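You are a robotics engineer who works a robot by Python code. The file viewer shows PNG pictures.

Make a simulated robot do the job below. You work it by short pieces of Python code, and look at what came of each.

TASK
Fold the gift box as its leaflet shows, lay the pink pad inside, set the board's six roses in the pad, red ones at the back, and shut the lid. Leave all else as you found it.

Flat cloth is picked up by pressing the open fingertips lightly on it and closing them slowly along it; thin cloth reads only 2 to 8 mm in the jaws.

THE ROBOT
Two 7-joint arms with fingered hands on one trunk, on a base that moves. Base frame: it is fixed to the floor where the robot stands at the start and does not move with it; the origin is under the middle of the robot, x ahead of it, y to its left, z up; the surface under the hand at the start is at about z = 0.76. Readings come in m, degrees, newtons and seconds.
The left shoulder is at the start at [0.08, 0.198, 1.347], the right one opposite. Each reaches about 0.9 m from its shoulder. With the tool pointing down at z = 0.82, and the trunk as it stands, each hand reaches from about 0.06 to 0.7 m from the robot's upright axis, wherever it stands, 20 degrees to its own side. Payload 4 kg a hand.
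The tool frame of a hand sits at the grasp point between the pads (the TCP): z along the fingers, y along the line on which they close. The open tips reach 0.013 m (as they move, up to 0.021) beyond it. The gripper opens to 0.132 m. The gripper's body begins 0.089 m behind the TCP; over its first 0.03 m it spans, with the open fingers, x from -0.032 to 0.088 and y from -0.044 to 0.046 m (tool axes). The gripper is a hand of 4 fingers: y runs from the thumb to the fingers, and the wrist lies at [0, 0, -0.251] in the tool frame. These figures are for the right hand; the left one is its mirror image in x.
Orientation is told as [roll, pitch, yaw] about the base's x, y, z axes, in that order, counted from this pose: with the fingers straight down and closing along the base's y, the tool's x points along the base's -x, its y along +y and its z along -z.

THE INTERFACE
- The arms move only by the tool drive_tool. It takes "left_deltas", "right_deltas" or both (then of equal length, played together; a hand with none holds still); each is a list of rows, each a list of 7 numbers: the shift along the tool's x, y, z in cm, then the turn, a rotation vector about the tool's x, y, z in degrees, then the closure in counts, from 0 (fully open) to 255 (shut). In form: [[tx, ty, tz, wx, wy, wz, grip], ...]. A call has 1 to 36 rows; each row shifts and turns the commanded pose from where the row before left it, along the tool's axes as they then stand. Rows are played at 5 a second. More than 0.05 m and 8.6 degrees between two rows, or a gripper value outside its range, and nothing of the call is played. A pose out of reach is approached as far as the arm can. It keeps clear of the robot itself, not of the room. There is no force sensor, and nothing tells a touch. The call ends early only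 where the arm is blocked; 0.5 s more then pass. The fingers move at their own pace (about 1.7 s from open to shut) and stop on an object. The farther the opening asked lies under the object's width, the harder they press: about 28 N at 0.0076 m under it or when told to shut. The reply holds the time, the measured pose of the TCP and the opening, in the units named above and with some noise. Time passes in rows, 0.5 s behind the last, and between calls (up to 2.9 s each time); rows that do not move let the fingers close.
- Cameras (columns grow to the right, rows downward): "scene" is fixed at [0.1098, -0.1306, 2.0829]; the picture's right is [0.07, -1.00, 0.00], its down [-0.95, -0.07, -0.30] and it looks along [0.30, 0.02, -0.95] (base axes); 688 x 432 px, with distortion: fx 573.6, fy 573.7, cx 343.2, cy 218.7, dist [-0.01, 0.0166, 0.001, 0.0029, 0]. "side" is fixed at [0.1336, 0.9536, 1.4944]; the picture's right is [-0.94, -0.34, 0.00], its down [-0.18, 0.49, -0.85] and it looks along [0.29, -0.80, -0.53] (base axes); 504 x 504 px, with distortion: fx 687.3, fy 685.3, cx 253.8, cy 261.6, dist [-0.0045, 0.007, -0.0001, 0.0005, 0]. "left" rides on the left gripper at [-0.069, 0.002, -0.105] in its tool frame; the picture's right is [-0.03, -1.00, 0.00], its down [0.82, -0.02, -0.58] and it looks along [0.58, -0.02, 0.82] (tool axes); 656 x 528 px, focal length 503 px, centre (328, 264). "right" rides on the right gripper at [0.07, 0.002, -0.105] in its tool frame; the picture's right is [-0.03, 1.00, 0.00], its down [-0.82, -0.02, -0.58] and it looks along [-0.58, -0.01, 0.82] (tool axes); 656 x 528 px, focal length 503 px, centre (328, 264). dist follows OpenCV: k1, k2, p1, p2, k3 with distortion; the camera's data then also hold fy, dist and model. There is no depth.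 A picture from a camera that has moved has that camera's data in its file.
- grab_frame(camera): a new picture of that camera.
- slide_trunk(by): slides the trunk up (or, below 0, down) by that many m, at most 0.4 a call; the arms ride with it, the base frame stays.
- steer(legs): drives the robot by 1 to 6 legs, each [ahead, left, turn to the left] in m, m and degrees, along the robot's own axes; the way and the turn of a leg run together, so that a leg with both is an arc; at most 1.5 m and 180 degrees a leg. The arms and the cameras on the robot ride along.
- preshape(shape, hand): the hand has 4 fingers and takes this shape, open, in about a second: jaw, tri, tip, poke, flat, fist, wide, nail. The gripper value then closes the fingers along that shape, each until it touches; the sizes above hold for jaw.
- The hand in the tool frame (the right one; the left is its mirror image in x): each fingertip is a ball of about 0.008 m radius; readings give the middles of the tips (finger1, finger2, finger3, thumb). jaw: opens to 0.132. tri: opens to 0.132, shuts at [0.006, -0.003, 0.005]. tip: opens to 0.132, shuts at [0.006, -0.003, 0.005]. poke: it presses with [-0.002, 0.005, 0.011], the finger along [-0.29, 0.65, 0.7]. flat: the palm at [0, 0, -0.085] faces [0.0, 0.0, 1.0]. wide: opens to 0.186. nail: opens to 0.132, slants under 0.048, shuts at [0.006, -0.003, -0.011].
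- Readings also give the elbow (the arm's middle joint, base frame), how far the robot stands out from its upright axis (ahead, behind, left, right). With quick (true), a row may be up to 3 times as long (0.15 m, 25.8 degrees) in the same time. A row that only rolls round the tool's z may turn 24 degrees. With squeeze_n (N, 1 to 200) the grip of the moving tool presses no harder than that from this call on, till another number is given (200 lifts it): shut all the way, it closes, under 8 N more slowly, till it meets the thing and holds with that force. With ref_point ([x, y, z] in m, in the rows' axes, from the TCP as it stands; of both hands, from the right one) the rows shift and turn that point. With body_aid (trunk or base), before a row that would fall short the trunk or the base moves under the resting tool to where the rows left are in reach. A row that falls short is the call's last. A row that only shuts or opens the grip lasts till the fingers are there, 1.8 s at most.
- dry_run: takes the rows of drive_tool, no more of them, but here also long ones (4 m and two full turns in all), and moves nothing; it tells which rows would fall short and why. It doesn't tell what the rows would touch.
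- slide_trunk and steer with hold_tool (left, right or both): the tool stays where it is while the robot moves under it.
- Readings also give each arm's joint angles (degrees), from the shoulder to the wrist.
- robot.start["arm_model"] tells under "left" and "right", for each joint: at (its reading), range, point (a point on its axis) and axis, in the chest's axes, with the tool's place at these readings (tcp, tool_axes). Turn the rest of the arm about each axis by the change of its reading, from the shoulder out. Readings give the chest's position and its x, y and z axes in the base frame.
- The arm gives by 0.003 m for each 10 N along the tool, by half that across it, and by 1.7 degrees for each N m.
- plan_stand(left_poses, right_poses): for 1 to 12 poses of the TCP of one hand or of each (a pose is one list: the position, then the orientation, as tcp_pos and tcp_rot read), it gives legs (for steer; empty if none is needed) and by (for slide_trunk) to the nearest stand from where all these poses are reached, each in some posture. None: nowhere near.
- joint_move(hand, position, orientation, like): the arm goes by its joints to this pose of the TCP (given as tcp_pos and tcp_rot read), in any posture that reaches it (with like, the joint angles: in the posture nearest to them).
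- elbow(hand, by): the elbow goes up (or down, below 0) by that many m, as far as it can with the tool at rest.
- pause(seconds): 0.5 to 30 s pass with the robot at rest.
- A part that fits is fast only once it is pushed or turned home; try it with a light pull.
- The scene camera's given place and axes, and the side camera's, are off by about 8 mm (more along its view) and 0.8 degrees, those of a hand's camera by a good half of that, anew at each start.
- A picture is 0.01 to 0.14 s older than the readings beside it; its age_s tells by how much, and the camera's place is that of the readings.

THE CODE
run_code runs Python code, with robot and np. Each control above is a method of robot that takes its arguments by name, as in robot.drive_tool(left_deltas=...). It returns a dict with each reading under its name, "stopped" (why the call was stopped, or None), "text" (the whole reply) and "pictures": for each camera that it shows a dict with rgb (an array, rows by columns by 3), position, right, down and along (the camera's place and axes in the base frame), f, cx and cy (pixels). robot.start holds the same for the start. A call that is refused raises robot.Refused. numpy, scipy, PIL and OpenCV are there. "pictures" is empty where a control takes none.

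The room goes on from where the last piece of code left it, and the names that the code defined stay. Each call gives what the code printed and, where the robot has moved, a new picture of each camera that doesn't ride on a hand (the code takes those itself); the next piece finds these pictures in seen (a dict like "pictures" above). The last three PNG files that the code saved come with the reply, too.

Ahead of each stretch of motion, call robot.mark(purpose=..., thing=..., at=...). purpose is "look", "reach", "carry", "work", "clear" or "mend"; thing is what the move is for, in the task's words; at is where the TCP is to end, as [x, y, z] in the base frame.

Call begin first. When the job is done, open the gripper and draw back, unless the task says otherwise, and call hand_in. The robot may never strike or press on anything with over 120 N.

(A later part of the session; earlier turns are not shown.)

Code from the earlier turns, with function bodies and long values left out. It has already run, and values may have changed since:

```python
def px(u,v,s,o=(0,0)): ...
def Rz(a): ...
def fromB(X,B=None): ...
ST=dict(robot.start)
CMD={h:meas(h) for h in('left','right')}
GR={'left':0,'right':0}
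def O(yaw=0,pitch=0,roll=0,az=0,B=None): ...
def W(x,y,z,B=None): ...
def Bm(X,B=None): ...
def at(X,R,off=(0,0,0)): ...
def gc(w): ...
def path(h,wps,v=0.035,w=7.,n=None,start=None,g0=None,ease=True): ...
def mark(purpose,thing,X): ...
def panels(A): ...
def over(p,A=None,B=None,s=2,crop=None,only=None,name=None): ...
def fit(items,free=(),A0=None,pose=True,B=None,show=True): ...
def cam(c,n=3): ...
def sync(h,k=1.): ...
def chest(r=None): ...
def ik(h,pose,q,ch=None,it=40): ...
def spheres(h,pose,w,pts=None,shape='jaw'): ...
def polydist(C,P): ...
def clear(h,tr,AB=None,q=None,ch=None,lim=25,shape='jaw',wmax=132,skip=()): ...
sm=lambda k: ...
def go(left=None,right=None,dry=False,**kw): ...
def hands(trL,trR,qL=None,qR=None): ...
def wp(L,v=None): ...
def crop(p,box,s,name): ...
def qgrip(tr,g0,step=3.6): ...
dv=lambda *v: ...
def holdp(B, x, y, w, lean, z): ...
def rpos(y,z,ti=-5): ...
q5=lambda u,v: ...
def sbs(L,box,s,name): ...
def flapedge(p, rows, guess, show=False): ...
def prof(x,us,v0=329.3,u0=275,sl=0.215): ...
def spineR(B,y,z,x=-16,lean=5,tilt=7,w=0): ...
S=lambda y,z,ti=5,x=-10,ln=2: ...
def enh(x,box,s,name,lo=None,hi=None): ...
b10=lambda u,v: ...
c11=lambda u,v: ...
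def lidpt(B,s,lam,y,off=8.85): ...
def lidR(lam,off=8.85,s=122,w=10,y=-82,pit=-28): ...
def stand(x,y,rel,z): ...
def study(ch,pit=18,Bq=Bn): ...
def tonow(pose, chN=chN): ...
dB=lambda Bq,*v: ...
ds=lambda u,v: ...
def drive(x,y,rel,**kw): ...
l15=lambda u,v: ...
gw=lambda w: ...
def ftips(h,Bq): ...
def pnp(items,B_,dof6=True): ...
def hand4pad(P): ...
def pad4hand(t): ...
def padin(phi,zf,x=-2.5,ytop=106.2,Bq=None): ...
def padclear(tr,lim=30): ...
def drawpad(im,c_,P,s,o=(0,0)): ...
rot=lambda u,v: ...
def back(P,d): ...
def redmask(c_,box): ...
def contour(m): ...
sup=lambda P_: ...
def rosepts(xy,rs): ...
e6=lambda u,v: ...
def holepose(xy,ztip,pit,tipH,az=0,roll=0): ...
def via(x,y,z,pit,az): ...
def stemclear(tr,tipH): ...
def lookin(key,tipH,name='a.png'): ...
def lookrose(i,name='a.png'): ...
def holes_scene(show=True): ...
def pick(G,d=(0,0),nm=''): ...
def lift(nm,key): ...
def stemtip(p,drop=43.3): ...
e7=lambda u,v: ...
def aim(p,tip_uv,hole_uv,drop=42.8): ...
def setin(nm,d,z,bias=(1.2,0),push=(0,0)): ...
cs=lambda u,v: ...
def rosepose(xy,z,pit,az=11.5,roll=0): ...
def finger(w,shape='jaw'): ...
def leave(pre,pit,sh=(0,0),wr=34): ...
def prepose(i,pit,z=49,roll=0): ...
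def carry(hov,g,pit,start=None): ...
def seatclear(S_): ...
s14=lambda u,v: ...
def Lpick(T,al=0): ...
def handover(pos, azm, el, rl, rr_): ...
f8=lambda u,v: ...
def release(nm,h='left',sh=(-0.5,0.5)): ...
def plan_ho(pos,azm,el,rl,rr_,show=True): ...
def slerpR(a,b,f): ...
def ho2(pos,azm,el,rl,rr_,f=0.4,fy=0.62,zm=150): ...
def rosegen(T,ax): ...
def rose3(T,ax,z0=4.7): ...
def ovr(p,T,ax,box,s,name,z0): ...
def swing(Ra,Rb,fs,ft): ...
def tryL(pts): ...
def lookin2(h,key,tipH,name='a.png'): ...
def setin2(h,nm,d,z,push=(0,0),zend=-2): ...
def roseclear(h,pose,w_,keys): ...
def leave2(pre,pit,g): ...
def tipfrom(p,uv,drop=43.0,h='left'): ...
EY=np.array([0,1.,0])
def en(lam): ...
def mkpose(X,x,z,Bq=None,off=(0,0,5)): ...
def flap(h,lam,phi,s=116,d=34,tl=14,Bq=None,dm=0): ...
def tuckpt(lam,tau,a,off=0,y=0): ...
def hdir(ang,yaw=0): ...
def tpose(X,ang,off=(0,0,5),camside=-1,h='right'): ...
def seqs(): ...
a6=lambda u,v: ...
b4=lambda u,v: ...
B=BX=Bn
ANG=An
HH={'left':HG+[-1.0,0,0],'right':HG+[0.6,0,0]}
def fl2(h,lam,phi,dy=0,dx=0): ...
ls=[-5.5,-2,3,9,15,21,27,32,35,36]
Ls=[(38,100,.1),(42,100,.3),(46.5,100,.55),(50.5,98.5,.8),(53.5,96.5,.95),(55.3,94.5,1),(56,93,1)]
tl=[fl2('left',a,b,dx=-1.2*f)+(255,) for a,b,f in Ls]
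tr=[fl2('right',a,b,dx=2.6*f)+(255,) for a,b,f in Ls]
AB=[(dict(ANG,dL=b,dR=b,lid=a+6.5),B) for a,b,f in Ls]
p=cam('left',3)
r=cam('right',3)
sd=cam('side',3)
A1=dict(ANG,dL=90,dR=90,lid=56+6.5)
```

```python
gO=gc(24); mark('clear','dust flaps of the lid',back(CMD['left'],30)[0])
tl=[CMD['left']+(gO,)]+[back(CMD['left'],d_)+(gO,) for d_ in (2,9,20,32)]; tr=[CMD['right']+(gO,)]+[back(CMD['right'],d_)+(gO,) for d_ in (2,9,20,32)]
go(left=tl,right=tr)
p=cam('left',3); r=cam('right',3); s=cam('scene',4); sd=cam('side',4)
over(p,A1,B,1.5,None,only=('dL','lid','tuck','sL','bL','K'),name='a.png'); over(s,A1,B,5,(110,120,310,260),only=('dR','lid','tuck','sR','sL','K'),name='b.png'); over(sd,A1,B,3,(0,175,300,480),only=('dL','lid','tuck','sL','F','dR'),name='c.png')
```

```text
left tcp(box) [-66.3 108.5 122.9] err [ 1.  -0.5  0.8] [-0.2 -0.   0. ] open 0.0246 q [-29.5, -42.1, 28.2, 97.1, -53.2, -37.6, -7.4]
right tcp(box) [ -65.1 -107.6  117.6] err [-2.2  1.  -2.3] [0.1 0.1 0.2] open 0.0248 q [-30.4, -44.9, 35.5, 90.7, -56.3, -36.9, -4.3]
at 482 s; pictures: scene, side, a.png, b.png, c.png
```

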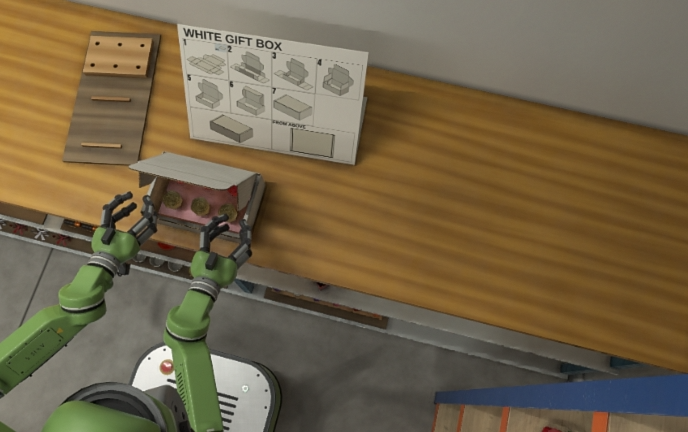

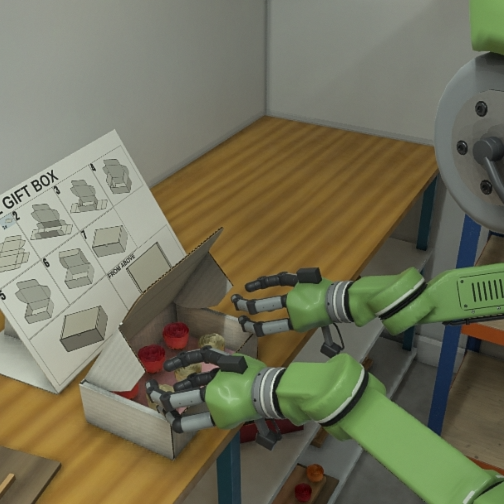

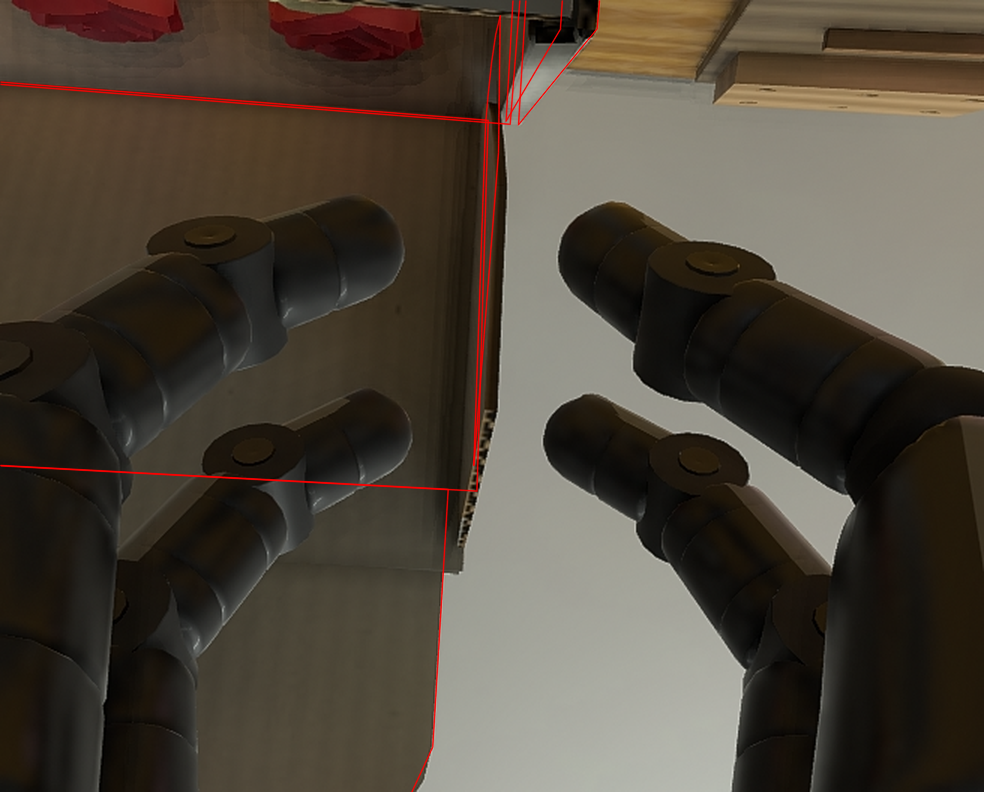

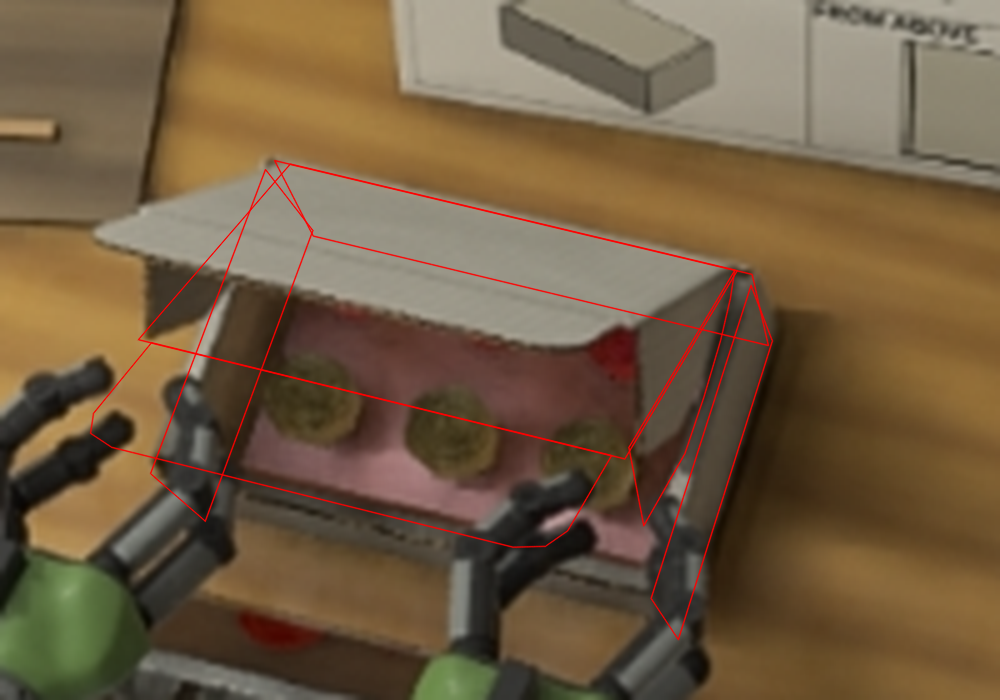

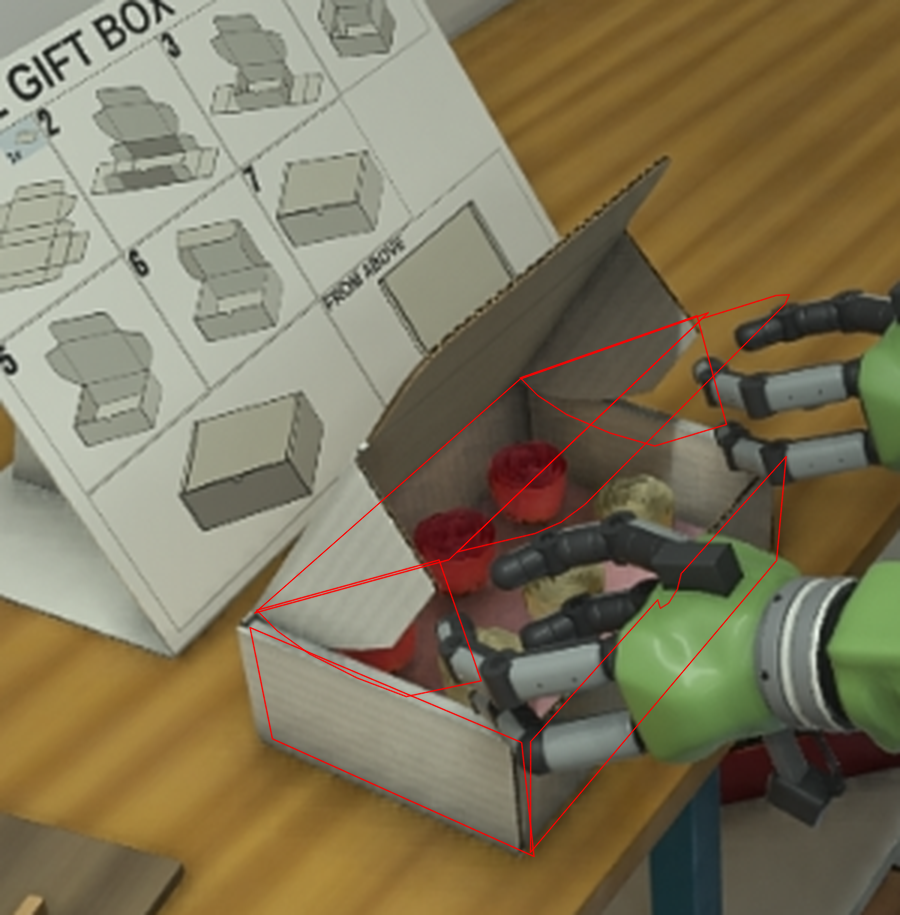

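```python
enh(s,(120,140,280,250),6,'a.png'); enh(sd,(60,215,260,470),4,'b.png'); crop(r,(0,0,656,528),1.5,'c.png')
```

```text
at 482 s; pictures: a.png, b.png, c.png
```

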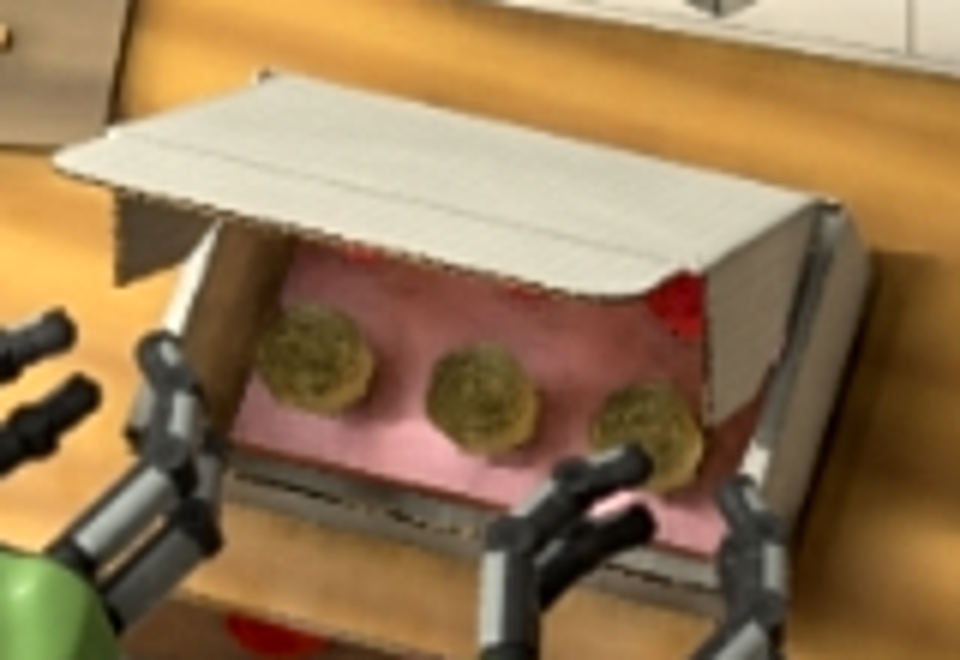

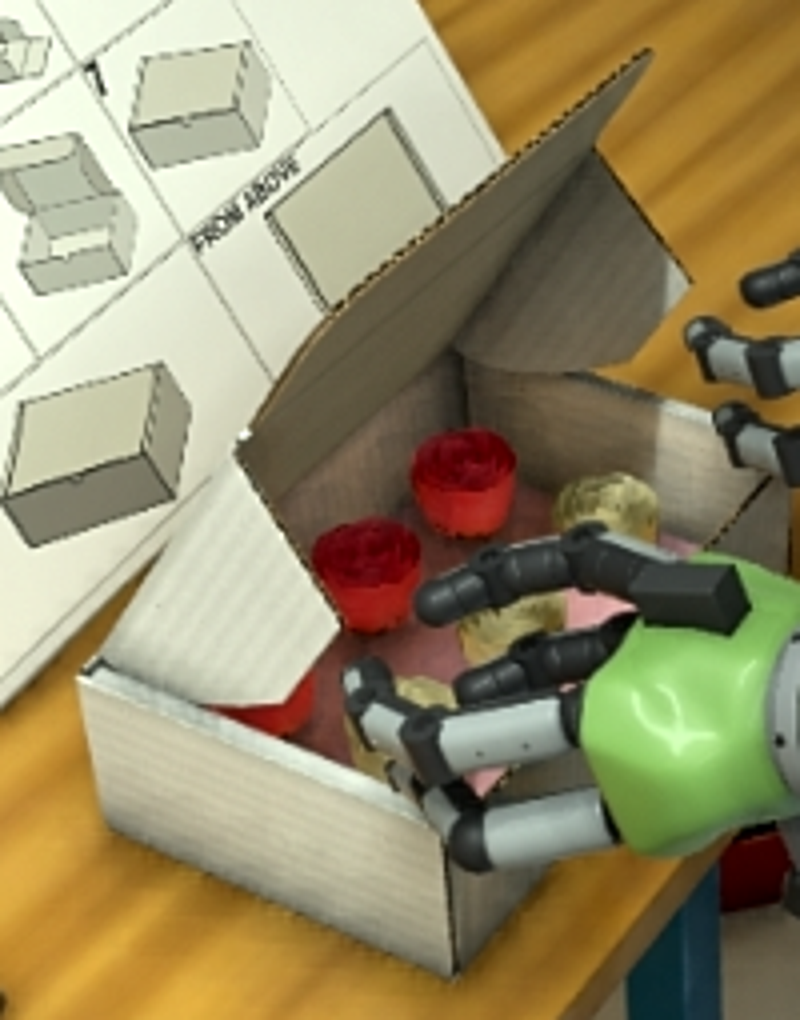

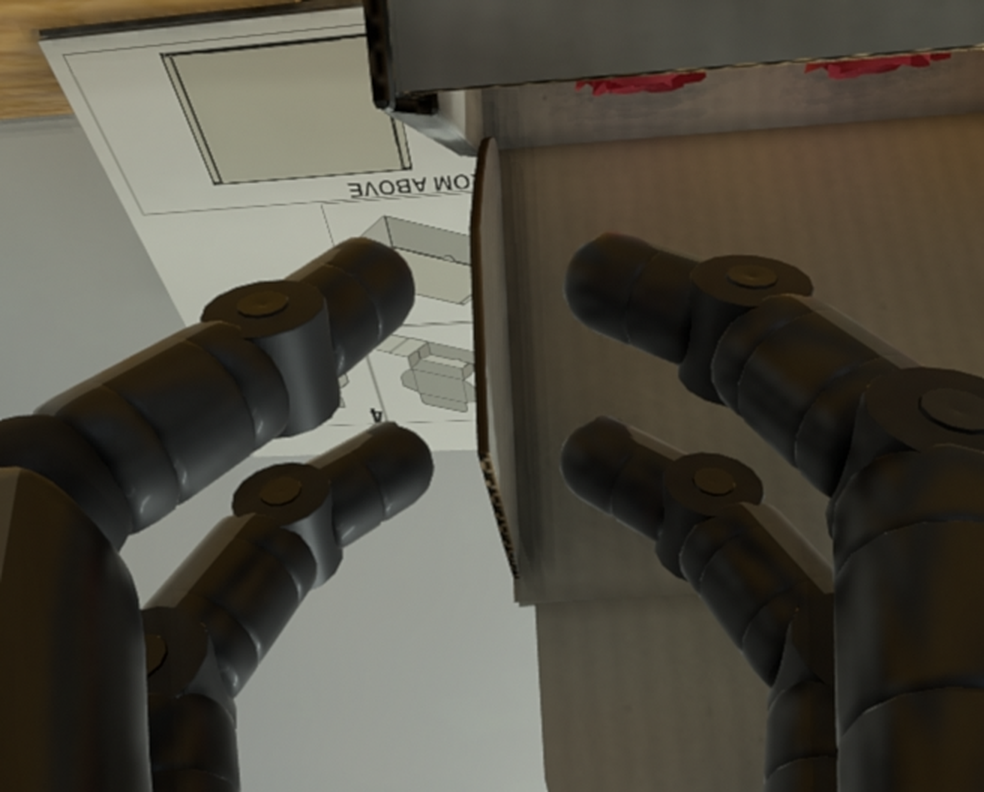

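```python
a6=lambda u,v:px(u,v,6,(120,140)); b4=lambda u,v:px(u,v,4,(60,215))
items=[(s,a6(118,287),'dL',5),(s,a6(711,425),'dR',5),(s,a6(200,208),'tuck',(4,5)),(s,a6(500,276),'tuck',(4,5)),(s,a6(697,262),'lid',3),(s,a6(112,129),'lid',2),(s,a6(275,73),'lid',1),(s,a6(815,201),'lid',0),
(sd,b4(340,627),'dL',5),(sd,b4(286,701),'dL',4),(sd,b4(692,281),'dR',5),(sd,b4(632,361),'dR',4),(sd,b4(400,257),'tuck',(4,5)),(sd,b4(560,123),'tuck',(4,5)),(sd,b4(242,435),'lid',2),(sd,b4(598,147),'dR',6),(sd,b4(102,657),'lid',1),(sd,b4(453,975),'F',1),(sd,b4(108,825),'K',1),
(p,l15(490,411),'dL',5),(p,l15(460,572),'lid',2),(p,l15(464,545),'dL',6),(r,l15(485,458),'dR',5),(r,l15(518,603),'lid',3),(r,l15(515,578),'dR',6),(r,l15(700,68),'F',(7,8)),(r,l15(390,93),'F',8)]
Bn,An=fit(items,('F','K','lid','tuck','dL','dR'),dict(ANG,lid=38,dL=86,dR=86),B=B); print(Bm(Bn[0],B),An['K']-90+An['lid']); print(panels(An)['lid'].round(1),panels(An)['F'][2].round(1))
over(sd,An,Bn,4,(60,215,260,470),only=('dL','lid','tuck','sL','F','dR','K'),name='b.png'); over(s,An,Bn,6,(120,140,280,250),only=('dL','dR','lid','tuck','sR','sL','F'),name='a.png')
```

```text
pose [0.5309 0.2448 0.7624] -8.9 in B0 [  4.5 568.1   0. ] {'F': np.float64(76.9), 'K': np.float64(88.0), 'lid': np.float64(35.1), 'tuck': np.float64(-1.1), 'dL': np.float64(89.1), 'dR': np.float64(86.9)} res [1.1 0.9 0.1 0.7 2.3 1.8 1.3 0.9 2.1 2.3 1.3 1.8 0.5 0.  3.4 2.  2.2 1.5
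 1.3 0.8 7.6 4.  0.4 3.6 2.6 0.  1.9]
[7.1 2.  0. ] 33.081956543474725
[[  77.9 -111.    72.7]
 [  77.9  111.    72.7]
 [  -3.4  111.   197.6]
 [  -3.4 -111.   197.6]] [-92.  118.5  71.5]
at 482 s; pictures: b.png, a.png
```

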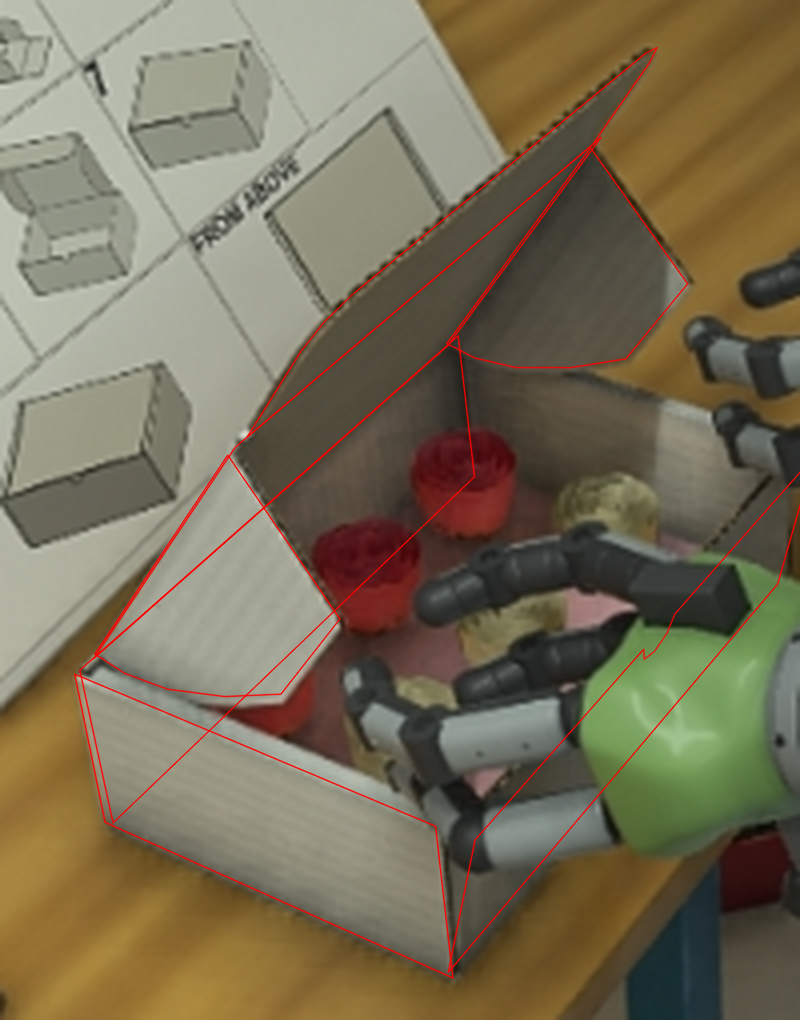

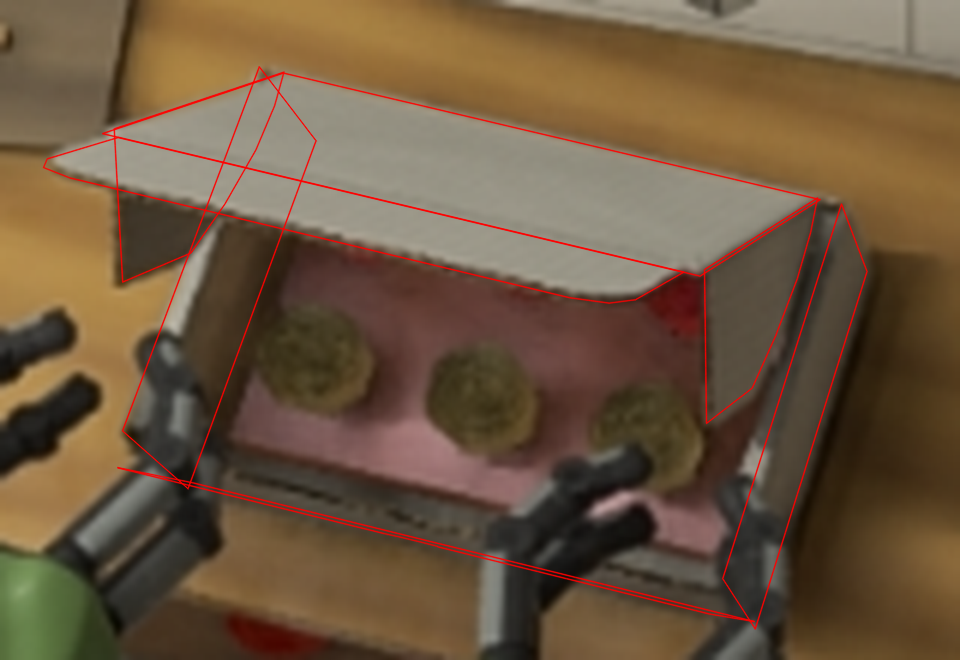

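```python
items2=items[:-2]+[(s,a6(400,515),'F',(7,8)),(s,a6(660,578),'F',(7,8)),(s,a6(300,490),'F',(2,3)),(sd,b4(735,517),'F',(7,8))]
Bn,An=fit(items2,('F','K','lid','tuck','dL','dR'),dict(An,F=85),B=Bn); print(Bm(Bn[0],B),An['K']-90+An['lid']); Pq=panels(An); print(Pq['lid'].round(1),Pq['F'][2].round(1))
B=BX=Bn; ANG=An; HG=np.array([Pq['lid'][0][0],0,Pq['lid'][0][2]]); LAM=An['K']-90+An['lid']
Pn={k:fromB(P/1000,B) for k,P in panels(ANG).items() if not k.startswith('slot')}
def bstop(y,z,pit,roll,az,w_):
    R_=O(yaw=180,pitch=-pit,roll=roll,az=0,B=B)@Rz(-az)
    P=at(W(120,y,z,B),R_,(0,0,5)); 
    for _ in range(4):
        C,r_,N=spheres('left',P,w_); d_=(polydist(C,Pn['K'])-r_)*1000-1.5; j=d_.argmin(); P=(P[0]+dv(-d_[j],0,0),R_)
    C,r_,N=spheres('left',P,w_); d_=(polydist(C,Pn['K'])-r_)*1000-1.5
    oth=min(((polydist(C,Pn[k])-r_)*1000-1.5).min() for k in('lid','tuck','dL'))
    return P,[(str(N[j]),Bm(C[j],B).round().tolist()) for j in np.nonzero(d_<0.8)[0]],round(oth)
ch=chest()
for a in [(25,64,12,0,180,60),(25,64,12,0,-170,60),(50,64,12,0,180,60),(50,62,5,-50,0,2),(40,62,0,-55,0,2),(50,62,8,-40,0,2),(50,60,0,-45,0,30)]:
    P,ct,oth=bstop(*a); print(a,ct,oth)
    for dz in(0,-0.08):
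        c2=(ch[0]+[0,0,dz],ch[1]); q0=[-18,25,40,35,30,-115,10 if a[4]==0 else -165]; q,e,_=ik('left',P,q0,c2,100); print('    ',dz,round(e,1),q.round())
```

```text
pose [0.5304 0.244  0.7624] -8.5 in B0 [  4.1 567.1   0. ] {'F': np.float64(83.3), 'K': np.float64(87.5), 'lid': np.float64(35.5), 'tuck': np.float64(-0.9), 'dL': np.float64(88.0), 'dR': np.float64(87.9)} res [1.  1.  0.2 0.5 2.2 1.6 1.5 1.2 2.1 2.  1.7 2.3 0.3 0.1 2.8 2.2 1.7 1.1
 2.1 0.3 5.3 2.3 1.  5.  2.2 0.1 0.  0.3 0.4]
[6.7 1.  0. ] 33.03681040812246
[[  78.5 -111.    72.7]
 [  78.5  111.    72.7]
 [  -2.7  111.   197.6]
 [  -2.7 -111.   197.6]] [-83.9 118.5  72.8]
(25, 64, 12, 0, 180, 60) [('fing', [86.0, 74.0, 80.0]), ('tip', [88.0, 70.0, 73.0]), ('fing', [86.0, -24.0, 80.0]), ('tip', [88.0, -20.0, 73.0])] 0
     0 153.6 [ -21.   46.  -23.   93.   60. -155. -172.]
     -0.08 108.4 [ -19.   47.  -21.   98.   69. -164. -172.]
(25, 64, 12, 0, -170, 60) [('fing', [87.0, 70.0, 78.0])] 0
     0 134.2 [ -22.   36.   -1.   75.   45. -138. -172.]
     -0.08 97.7 [ -19.   49.  -22.   94.   60. -153. -172.]
(50, 64, 12, 0, 180, 60) [('fing', [86.0, 99.0, 80.0]), ('tip', [88.0, 95.0, 73.0]), ('fing', [86.0, 1.0, 80.0]), ('tip', [88.0, 5.0, 73.0])] 0
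     0 155.4 [ -18.   44.  -23.   97.   63. -158. -172.]
     -0.08 107.2 [ -17.   46.  -20.   99.   70. -164. -172.]
(50, 62, 5, -50, 0, 2) [('fing', [89.0, 116.0, 71.0]), ('fing', [90.0, 108.0, 62.0])] 1
     0 14.2 [  5.  51.  -8.  27.  78. -90. -82.]
     -0.08 0.0 [   5.   37.   18.   27.   82. -102.  -67.]
(40, 62, 0, -55, 0, 2) [('fing', [90.0, 118.0, 74.0]), ('fing', [90.0, 108.0, 66.0]), ('fing', [90.0, 99.0, 58.0])] 2
     0 36.0 [  6.  51.  -9.  26.  83. -97. -81.]
     -0.08 0.0 [   6.   57.   -2.   17.   86. -101.  -76.]
(50, 62, 8, -40, 0, 2) [('fing', [90.0, 106.0, 72.0])] -13
     0 0.0 [  2.  40.   9.  26.  67. -86. -76.]
     -0.08 0.1 [   2.   29.   27.   35.   71. -101.  -59.]
(50, 60, 0, -45, 0, 30) [('fing', [90.0, 117.0, 61.0])] 1
     0 19.8 [  4.  55.  -9.  25.  72. -93. -78.]
     -0.08 0.0 [   4.   44.   15.   23.   78. -105.  -65.]
at 482 s; pictures: none, as the robot has not moved
```

```python
for a in [(25,60,12,0,180,60),(40,60,12,0,180,60),(40,60,12,-10,180,50),(40,60,10,0,175,50),(10,60,12,0,180,60),(25,60,8,0,180,60)]:
    P,ct,oth=bstop(*a); print(a,ct,oth)
    for dz in(0,-0.05):
        c2=(ch[0]+[0,0,dz],ch[1]); o=[]
        for q7 in (160,):
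            q,e,_=ik('left',P,[-18,25,40,35,30,-115,q7],c2,100); o.append((round(e,1),q.round().tolist()))
        print('    ',dz,o)
```

```text
(25, 60, 12, 0, 180, 60) [('fing', [88.0, 74.0, 76.0]), ('fing', [88.0, -24.0, 76.0])] 0
     0 [(np.float64(0.0), [-18.0, 34.0, 20.0, 32.0, 22.0, -89.0, 135.0])]
     -0.05 [(np.float64(0.0), [-18.0, 30.0, 29.0, 35.0, 27.0, -100.0, 139.0])]
(40, 60, 12, 0, 180, 60) [('fing', [88.0, 89.0, 76.0]), ('fing', [88.0, -9.0, 76.0])] 0
     0 [(np.float64(0.0), [-16.0, 32.0, 22.0, 33.0, 23.0, -90.0, 134.0])]
     -0.05 [(np.float64(0.0), [-16.0, 28.0, 30.0, 37.0, 27.0, -100.0, 138.0])]
(40, 60, 12, -10, 180, 50) [('fing', [89.0, 90.0, 74.0])] 0
     0 [(np.float64(0.0), [-12.0, 29.0, 23.0, 36.0, 33.0, -88.0, 128.0])]
     -0.05 [(np.float64(0.0), [-12.0, 25.0, 32.0, 39.0, 37.0, -98.0, 133.0])]
(40, 60, 10, 0, 175, 50) [('fing', [88.0, -3.0, 75.0])] 0
     0 [(np.float64(0.0), [-16.0, 37.0, 18.0, 30.0, 24.0, -90.0, 129.0])]
     -0.05 [(np.float64(0.0), [-16.0, 32.0, 27.0, 34.0, 28.0, -101.0, 133.0])]
(10, 60, 12, 0, 180, 60) [('fing', [88.0, 59.0, 76.0]), ('fing', [88.0, -39.0, 76.0])] 0
     0 [(np.float64(0.0), [-19.0, 36.0, 18.0, 31.0, 21.0, -88.0, 136.0])]
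     -0.05 [(np.float64(0.0), [-19.0, 32.0, 28.0, 34.0, 26.0, -99.0, 140.0])]
(25, 60, 8, 0, 180, 60) [('fing', [88.0, 74.0, 77.0]), ('tip', [88.0, 70.0, 71.0]), ('fing', [88.0, -24.0, 77.0]), ('tip', [88.0, -20.0, 71.0])] 0
     0 [(np.float64(0.0), [-17.0, 41.0, 16.0, 27.0, 24.0, -90.0, 135.0])]
     -0.05 [(np.float64(0.0), [-17.0, 35.0, 26.0, 31.0, 29.0, -101.0, 139.0])]
at 482 s; pictures: none, as the robot has not moved
```

```python
sync('left'); sync('right')
YB=36; WB=104; YR=-22
BS,ct,oth=bstop(YB,58,12,0,180,WB); print(Bm(BS[0],B),ct,oth)
def lp(X,pit,az,roll=0): return at(W(*X,B),O(yaw=180,pitch=-pit,roll=roll,B=B)@Rz(-az),(0,0,5))
BSp=(BS[0]+dv(7,0,0),BS[1])
wl=[lp((-78,165,135),62,25)+(gc(24),),lp((-25,205,150),45,75,-5)+(gc(24),),lp((65,195,150),26,130,-5)+(gc(24),),lp((122,115,135),14,170)+(gc(50),),(BS[0]+dv(9,10,35),BS[1],gc(WB)),BSp+(gc(WB),)]
tL=qgrip(path('left',wp(wl,0.032),w=8),GR['left'],5)
QL=clear('left',tL,(ANG,B),lim=30,skip=('eFL','eFR','eKL','eKR')); print(len(tL),QL[::3].round().astype(int).tolist())
def rp(X,ang,off=(0,0,5),tw=1.):
    z=-en(ang)[0]; x=-EY*np.sin(tw*np.pi/2)+en(ang)[1]*np.cos(tw*np.pi/2); return mkpose(X,x,z,None,off)
A_P=53; H0=LAM+17
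PIN=rp(tuckpt(LAM,0,A_P,y=YR),H0); PRE=(PIN[0]+B[1]@en(LAM+8)[0]*0.036,PIN[1])
wr=[rp((-115,-85,175),68,tw=0.4)+(gc(24),),rp((-92,-40,255),58,tw=0.85)+(gc(30),),PRE+(gc(30),)]
tR=qgrip(path('right',wp(wr,0.03),w=7.5),GR['right'],5); tR=[CMD['right']+(GR['right'],)]*max(0,len(tL)-len(tR)-3)+tR
QR=clear('right',tR,(ANG,B),lim=30,skip=('eFL','eFR','eKL','eKR')); print(len(tR),QR[::3].round().astype(int).tolist()); print(hands(tL,tR))
P1=[(LAM,0,H0),(35,10,60),(36,22,68),(37,35,75),(37,50,81),(37,63,85),(37,75,88)]
t1=[rp(tuckpt(l_,t_,A_P,y=YR),h_)+(255,) for l_,t_,h_ in P1]
print('up side tool y',(t1[0][1][:,1]@B[1]).round(2))
SGN=1 if (t1[0][1][:,1]@B[1])[2]>0 else -1
P2=[(39,76,85,14),(42,78,81,28),(45,81,76,40),(49,88,70,40),(53,97,64,40),(56,103,59,40),(58,105,56,40),(63,105,55,40),(70,104,55,40)]
def ph2(l_,t_,h_,w_,a0=50,al0=24,da=0):
    a=a0-7.5*np.radians(l_+t_-h_-al0)+da; return rp(tuckpt(l_,t_,a,-8.3,y=YR),h_,(0,SGN*(w_/2+8),5))+(gc(w_),)
t2=[ph2(*a) for a in P2]
AB=[(dict(ANG,lid=l_+90-ANG['K'],tuck=t_),B) for l_,t_,*_ in P1+P2]
Q3=clear('right',t1+t2,AB,q=QR[-1],lim=25,skip=('eFL','eFR','eKL','eKR')); print(Q3.round().astype(int).tolist()); print(hands([BS+(gc(WB),)],t1+t2,QL[-1],QR[-1]))
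```

```text
[109.2  36.   62.9] [('fing', [88.0, 100.0, 76.0]), ('fing', [88.0, -28.0, 76.0])] 0
left maxerr 0.0 at 1 margins [ 80.  14.  32.  15. 115.  66.  39.] end [-16.  34.  29.  17.  20. -82. 131.] maxstep 13.0
   {'lid/fing': (8, 31), 'K/fing': (8, 31), 'lid/tip': (10, 31), 'K/tip': (10, 31), 'dL/fing': (11, 31), 'dL/tip': (14, 30), 'sL/fing': (18, 31), 'bL/fing': (19, 31), 'sL/tip': (21, 31), 'bL/tip': (21, 31), 'tuck/cam': (24, 15), 'lid/body': (25, 31), 'F/tip': (29, 0)}
32 [[-27, -44, 30, 98, -49, -36, -11], [-11, -52, 38, 102, -14, -33, -31], [-3, -51, 42, 103, 9, -45, -29], [4, -46, 49, 98, 23, -60, -15], [5, -39, 55, 89, 28, -74, 8], [5, -29, 61, 75, 32, -86, 33], [4, -17, 63, 60, 35, -94, 58], [0, -5, 62, 46, 32, -97, 83], [-7, 15, 53, 29, 28, -98, 112], [-12, 25, 45, 21, 25, -94, 128], [-16, 33, 32, 17, 21, -85, 132]]
right maxerr 0.0 at 26 margins [ 61.  14.  32.  36. 108.  69.  53.] end [ -39.  -38.   63.   96.   -0.  -95. -119.] maxstep 10.0
   {'sR/tip': (18, 13), 'bR/tip': (19, 0), 'F/tip': (20, 0), 'dR/tip': (23, 13), 'tuck/tip': (23, 27), 'F/fing': (25, 0)}
29 [[-30, -45, 35, 90, -56, -37, -4], [-30, -45, 35, 90, -56, -37, -4], [-30, -45, 35, 90, -56, -37, -4], [-30, -45, 35, 90, -56, -37, -4], [-30, -45, 35, 90, -56, -37, -4], [-34, -49, 38, 93, -56, -42, -10], [-42, -52, 36, 103, -48, -52, -33], [-45, -51, 38, 110, -35, -63, -62], [-46, -49, 50, 109, -21, -77, -90], [-40, -41, 62, 99, -3, -92, -115]]
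(15, 31, 'fore', 'fing')
up side tool y [-0.64  0.   -0.77]
right maxerr 0.0 at 5 margins [57. 27. 35. 49. 85. 75. 51.] end [ -46.  -34.   35.   85.  -31.  -61. -100.] maxstep 16.0
   {'tuck/tip': (-1, 6), 'F/tip': (4, 11), 'tuck/fing': (9, 6), 'lid/fing': (16, 15), 'lid/tip': (20, 15), 'F/fing': (21, 10)}
[[-36, -34, 60, 91, -1, -89, -121], [-41, -38, 52, 97, -18, -74, -116], [-45, -39, 45, 98, -33, -65, -107], [-47, -38, 38, 97, -49, -60, -95], [-49, -35, 31, 94, -62, -57, -83], [-49, -32, 27, 91, -72, -57, -74], [-49, -29, 23, 88, -79, -56, -66], [-50, -30, 24, 88, -75, -57, -69], [-50, -31, 25, 88, -69, -57, -72], [-50, -33, 27, 89, -62, -58, -78], [-50, -34, 30, 89, -52, -58, -85], [-48, -35, 33, 89, -42, -59, -93], [-46, -36, 36, 89, -34, -61, -99], [-45, -36, 37, 88, -29, -63, -103], [-45, -35, 37, 87, -29, -62, -102], [-46, -34, 35, 85, -31, -61, -100]]
(18, 0, 'fore', 'fing')
at 482 s; pictures: none, as the robot has not moved
```

```python
YB=42; WB=110; YR=-28
BS,ct,oth=bstop(YB,57,14,0,180,WB); print(Bm(BS[0],B),ct,oth); BSp=(BS[0]+dv(7,0,0),BS[1])
def tryL(wl):
    tL=qgrip(path('left',wp(wl+[lp((122,118,132),14,168)+(gc(50),),(BS[0]+dv(10,10,35),BS[1],gc(WB)),BSp+(gc(WB),)],0.034),w=8),GR['left'],5)
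    QL=clear('left',tL,(ANG,B),lim=30,skip=('eFL','eFR','eKL','eKR','K','sL','bL')); print(len(tL),QL[:16,:2].round().astype(int).T.tolist(),QL[-1].round()); return tL,QL
for wl in ([lp((-75,135,135),50,12)+(gc(24),),lp((-50,175,150),25,45,0)+(gc(24),),lp((45,200,150),14,110,0)+(gc(24),)],
           [lp((-78,140,130),48,10,8)+(gc(24),),lp((-45,190,140),24,40,12)+(gc(24),),lp((50,205,140),14,105,5)+(gc(24),)],
           [lp((-72,150,128),50,10,12)+(gc(24),),lp((-25,195,135),28,40,15)+(gc(24),),lp((60,200,138),16,105,5)+(gc(24),)]):
    tL,QL=tryL(wl)
P2=[(38,76,85,16),(40,79,80,32),(43,83,74,46),(47,90,67,48),(52,97,61,48),(56,103,56,48),(58,105,54,48),(63,105,53,48),(70,104,53,48)]
PIN=rp(tuckpt(LAM,0,A_P,y=YR),H0); PRE=(PIN[0]+B[1]@en(LAM+8)[0]*0.036,PIN[1])
t1=[rp(tuckpt(l_,t_,A_P,y=YR),h_)+(255,) for l_,t_,h_ in P1]; t2=[ph2(*a) for a in P2]
AB=[(dict(ANG,lid=l_+90-ANG['K'],tuck=t_),B) for l_,t_,*_ in P1+P2]
Q3=clear('right',t1+t2,AB,q=QR[-1],lim=25,skip=('eFL','eFR','eKL','eKR')); print(hands([BS+(gc(WB),)],[PRE+(gc(30),)]+t1+t2,QL[-1],QR[-1]))
for t,(A_,_) in zip(t2,AB[len(t1):]):
    w_=132*(1-t[2]/255); lo=t[0]+t[1]@np.array([0,-SGN*(w_/2+8),5])/1000; up=t[0]+t[1]@np.array([0,SGN*(w_/2+8),5])/1000; Pq=panels(A_); print(Bm(up,B)[[0,2]].round(),Bm(lo,B)[[0,2]].round(),'tip',Pq['tuck'][4][[0,2]].round(),round(polydist(lo[None],fromB(Pq['tuck']/1000,B))[0]*1000-9.5))
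```

```text
[110.   42.   61.9] [('fing', [88.0, 108.0, 74.0]), ('fing', [88.0, -24.0, 74.0])] 0
left maxerr 0.0 at 4 margins [ 79.  15.  22.  15. 121.  55.  41.] end [-16.  30.  33.  17.  18. -80. 131.] maxstep 17.0
   {'tuck/cam': (1, 14), 'dL/fing': (8, 32), 'lid/fing': (8, 32), 'lid/tip': (11, 32), 'dL/tip': (12, 32), 'lid/body': (21, 32), 'F/tip': (28, 0), 'tuck/fore': (29, 32)}
33 [[-28, -24, -20, -17, -14, -11, -8, -6, -4, -3, -3, -2, -2, -1, -1, 0], [-45, -48, -51, -51, -51, -49, -47, -44, -41, -38, -35, -31, -28, -24, -20, -16]] [-16.  30.  33.  17.  18. -80. 131.]
left maxerr 0.0 at 3 margins [ 78.  17.  29.  15. 121.  53.  40.] end [-16.  30.  33.  17.  18. -80. 131.] maxstep 14.0
   {'tuck/cam': (-12, 14), 'dL/fing': (8, 33), 'lid/fing': (8, 33), 'lid/tip': (11, 33), 'dL/tip': (12, 33), 'lid/body': (21, 33), 'tuck/body': (22, 11), 'lid/cam': (26, 15), 'F/tip': (27, 0), 'tuck/fore': (28, 33)}
34 [[-29, -27, -24, -22, -19, -16, -13, -11, -10, -9, -8, -7, -6, -5, -4, -3], [-44, -47, -49, -49, -48, -46, -42, -38, -34, -30, -27, -23, -20, -17, -14, -11]] [-16.  30.  33.  17.  18. -80. 131.]
left maxerr 0.0 at 3 margins [ 78.  18.  33.  16. 120.  57.  40.] end [-16.  30.  33.  18.  19. -80. 131.] maxstep 13.0
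   {'tuck/cam': (-12, 14), 'dL/fing': (8, 34), 'lid/fing': (8, 34), 'lid/tip': (11, 34), 'dL/tip': (12, 34), 'tuck/body': (19, 10), 'lid/cam': (19, 14), 'lid/body': (21, 34), 'dL/cam': (25, 15), 'F/tip': (27, 0), 'tuck/fing': (28, 10), 'tuck/fore': (28, 34)}
35 [[-29, -27, -25, -21, -18, -15, -13, -11, -10, -9, -9, -8, -7, -6, -5, -4], [-44, -46, -47, -48, -47, -44, -40, -35, -31, -27, -24, -21, -18, -15, -12, -10]] [-16.  30.  33.  18.  19. -80. 131.]
right maxerr 0.0 at 10 margins [58. 26. 35. 48. 84. 76. 50.] end [ -45.  -35.   35.   86.  -28.  -61. -103.] maxstep 16.0
   {'tuck/tip': (-1, 6), 'F/tip': (7, 11), 'tuck/fing': (9, 6), 'lid/fing': (16, 15), 'lid/tip': (20, 15), 'F/fing': (21, 9)}
(22, 0, 'fore', 'fing')
[-62. 178.] [-64. 146.] tip [-74. 162.] 10
[-63. 171.] [-72. 124.] tip [-76. 154.] 21
[-66. 161.] [-83. 102.] tip [-77. 141.] 31
[-66. 148.] [-92.  89.] tip [-76. 124.] 29
[-68. 133.] [-98.  77.] tip [-73. 106.] 29
[-67. 122.] [-103.   69.] tip [-68.  93.] 33
[-67. 117.] [-105.   65.] tip [-66.  87.] 35
[-70. 105.] [-109.   54.] tip [-67.  74.] 37
[-74.  87.] [-112.   36.] tip [-67.  56.] 40
at 482 s; pictures: none, as the robot has not moved
```

```python
for wl in ([lp((-72,150,128),50,5,12)+(gc(24),),lp((-25,205,135),28,25,14)+(gc(24),),lp((70,222,138),16,92,3)+(gc(24),)],
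           [lp((-72,150,128),50,5,12)+(gc(24),),lp((-20,215,130),28,30,12)+(gc(24),),lp((75,235,130),16,100,0)+(gc(24),)]):
    tL,QL=tryL(wl)
wr=[rp((-118,-88,178),68,tw=0.35)+(gc(24),),rp((-95,-46,258),58,tw=0.85)+(gc(30),),PRE+(gc(30),)]
tR=qgrip(path('right',wp(wr,0.03),w=7.5),GR['right'],5); print(len(tR))
QR=clear('right',tR,(ANG,B),lim=30,skip=('eFL','eFR','eKL','eKR'))
tRs=qgrip(path('right',wp(wr,0.03),w=7.5,n=len(tL)-6),GR['right'],5)
print(hands(tL,tR),hands(tL,tRs))
P2=[(38,76,85,16),(40,79,80,32),(43,83,73,48),(47,90,65,56),(52,97,59,56),(56,103,55,56),(58,105,53,56),(63,105,53,56),(70,104,53,56)]
t2=[ph2(*a) for a in P2]; AB=[(dict(ANG,lid=l_+90-ANG['K'],tuck=t_),B) for l_,t_,*_ in P1+P2]
Q3=clear('right',t1+t2,AB,q=QR[-1],lim=25,skip=('eFL','eFR','eKL','eKR'))
go(left=tL,right=tR,dry=True)
```

```text
left maxerr 0.1 at 3 margins [ 79.  18.  32.  15. 119.  58.  41.] end [-16.  30.  33.  17.  18. -80. 131.] maxstep 12.0
   {'dL/fing': (8, 35), 'lid/fing': (8, 35), 'lid/tip': (11, 35), 'dL/tip': (12, 35), 'tuck/cam': (14, 13), 'lid/body': (21, 35), 'F/tip': (26, 0), 'lid/cam': (26, 14), 'tuck/fore': (29, 35), 'tuck/body': (30, 10)}
36 [[-28, -27, -25, -22, -17, -13, -10, -8, -7, -6, -5, -4, -3, -2, -1, 0], [-44, -46, -48, -48, -47, -43, -38, -33, -28, -24, -20, -17, -13, -10, -8, -6]] [-16.  30.  33.  17.  18. -80. 131.]
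left maxerr 0.1 at 3 margins [ 79.  18.  32.  15. 119.  60.  41.] end [-16.  30.  33.  17.  18. -80. 131.] maxstep 12.0
   {'dL/fing': (8, 35), 'lid/fing': (8, 35), 'lid/tip': (11, 35), 'dL/tip': (12, 35), 'lid/body': (21, 35), 'F/tip': (26, 0), 'tuck/cam': (29, 14), 'tuck/fore': (29, 35)}
36 [[-28, -27, -25, -22, -17, -13, -9, -6, -5, -3, -2, -1, 0, 1, 2, 3], [-44, -46, -48, -48, -48, -45, -40, -35, -31, -27, -23, -19, -16, -12, -10, -7]] [-16.  30.  33.  17.  18. -80. 131.]
15
right maxerr 0.0 at 12 margins [ 61.  14.  33.  34. 108.  69.  52.] end [ -38.  -38.   62.   98.    1.  -95. -120.] maxstep 10.0
   {'tuck/tip': (23, 14), 'F/tip': (24, 0), 'sR/tip': (25, 0), 'bR/tip': (26, 0), 'dR/tip': (26, 0)}
(23, 35, 'fore', 'fing') (23, 35, 'fore', 'fing')
right maxerr 0.0 at 5 margins [59. 27. 37. 47. 84. 75. 50.] end [ -45.  -35.   34.   87.  -28.  -61. -102.] maxstep 16.0
   {'tuck/tip': (-1, 6), 'F/tip': (8, 10), 'tuck/fing': (9, 6), 'lid/fing': (18, 15), 'lid/tip': (21, 15), 'F/fing': (22, 9), 'table/tip': (24, 15)}
dry 36 every row is in reach
left fingertips at the last pose, as now bent (base frame): [[0.674, 0.285, 0.824], [0.639, 0.29, 0.815], [0.633, 0.251, 0.815], [0.668, 0.246, 0.824]]
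right fingertips at the last pose, as now bent (base frame): [[0.458, 0.207, 1.019], [0.462, 0.243, 1.018], [0.487, 0.239, 1.048], [0.482, 0.203, 1.049]]
at 482 s; pictures: scene, side
```

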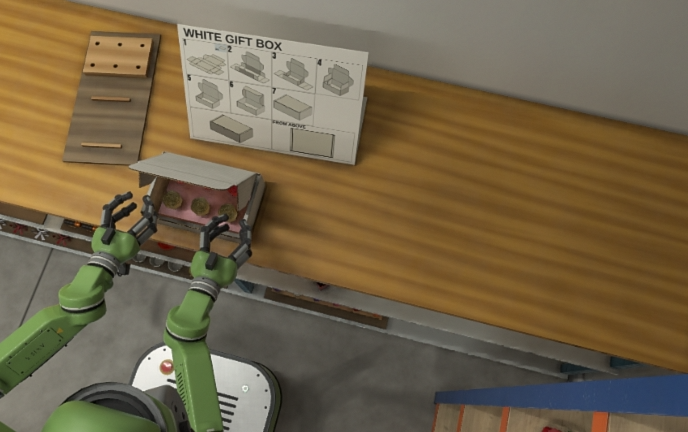

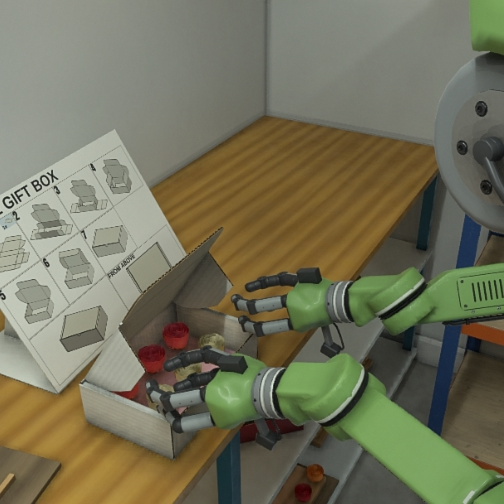

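```python
PRE2=rp(tuckpt(LAM,0,A_P,y=YR-8)+en(LAM+22)[0]*48,H0+2,tw=0.97)
wr=[rp((-118,-88,178),68,tw=0.35)+(gc(24),),rp((-103,-54,246),59,tw=0.8)+(gc(30),),PRE2+(gc(30),)]
tR=qgrip(path('right',wp(wr,0.03),w=7.5,n=24),GR['right'],5); tR=[CMD['right']+(GR['right'],)]*(len(tL)-len(tR)-2)+tR
QR=clear('right',tR,(ANG,B),lim=30,skip=('eFL','eFR','eKL','eKR')); print(hands(tL,tR))
mark('reach','tuck flap of the lid',PIN[0])
go(left=tL,right=tR); print(ST['stopped'],ftips('left',B))
p=cam('left',3); r=cam('right',3); s=cam('scene',3); sd=cam('side',3)
over(p,ANG,B,1.5,None,only=('lid','tuck','K'),name='a.png'); over(r,ANG,B,1.5,None,only=('dR','dL','lid','tuck','F'),name='b.png'); over(sd,ANG,B,3,(0,150,300,480),only=('dL','lid','tuck','sL','F','dR'),name='c.png')
```

```text
right maxerr 0.1 at 10 margins [ 62.  14.  35.  34. 108.  71.  56.] end [ -39.  -42.   60.  103.   -3.  -93. -116.] maxstep 6.0
   {'sR/tip': (18, 9), 'bR/tip': (19, 0), 'F/tip': (20, 0), 'dR/tip': (23, 9), 'F/fing': (25, 0), 'tuck/tip': (29, 33)}
(37, 35, 'fore', 'fing')
left tcp(box) [117.3  40.6  61. ] err [ 0.3 -1.4 -0.9] [-0.2  0.1 -0. ] open 0.1088 q [-16.1, 28.3, 36.9, 15.9, 18.6, -79.9, 130.6]
right tcp(box) [-74.1 -35.3 274.8] err [0.8 0.7 2.2] [-0.   0.   0.3] open 0.0307 q [-39.8, -59.0, 82.2, 88.7, -8.0, -83.0, -115.1]
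None [[136.4 102.5  59.3]
 [101.6 103.4  51.1]
 [100.5 -20.8  51.2]
 [136.  -22.6  61. ]]
at 490 s; pictures: scene, side, a.png, b.png, c.png
```

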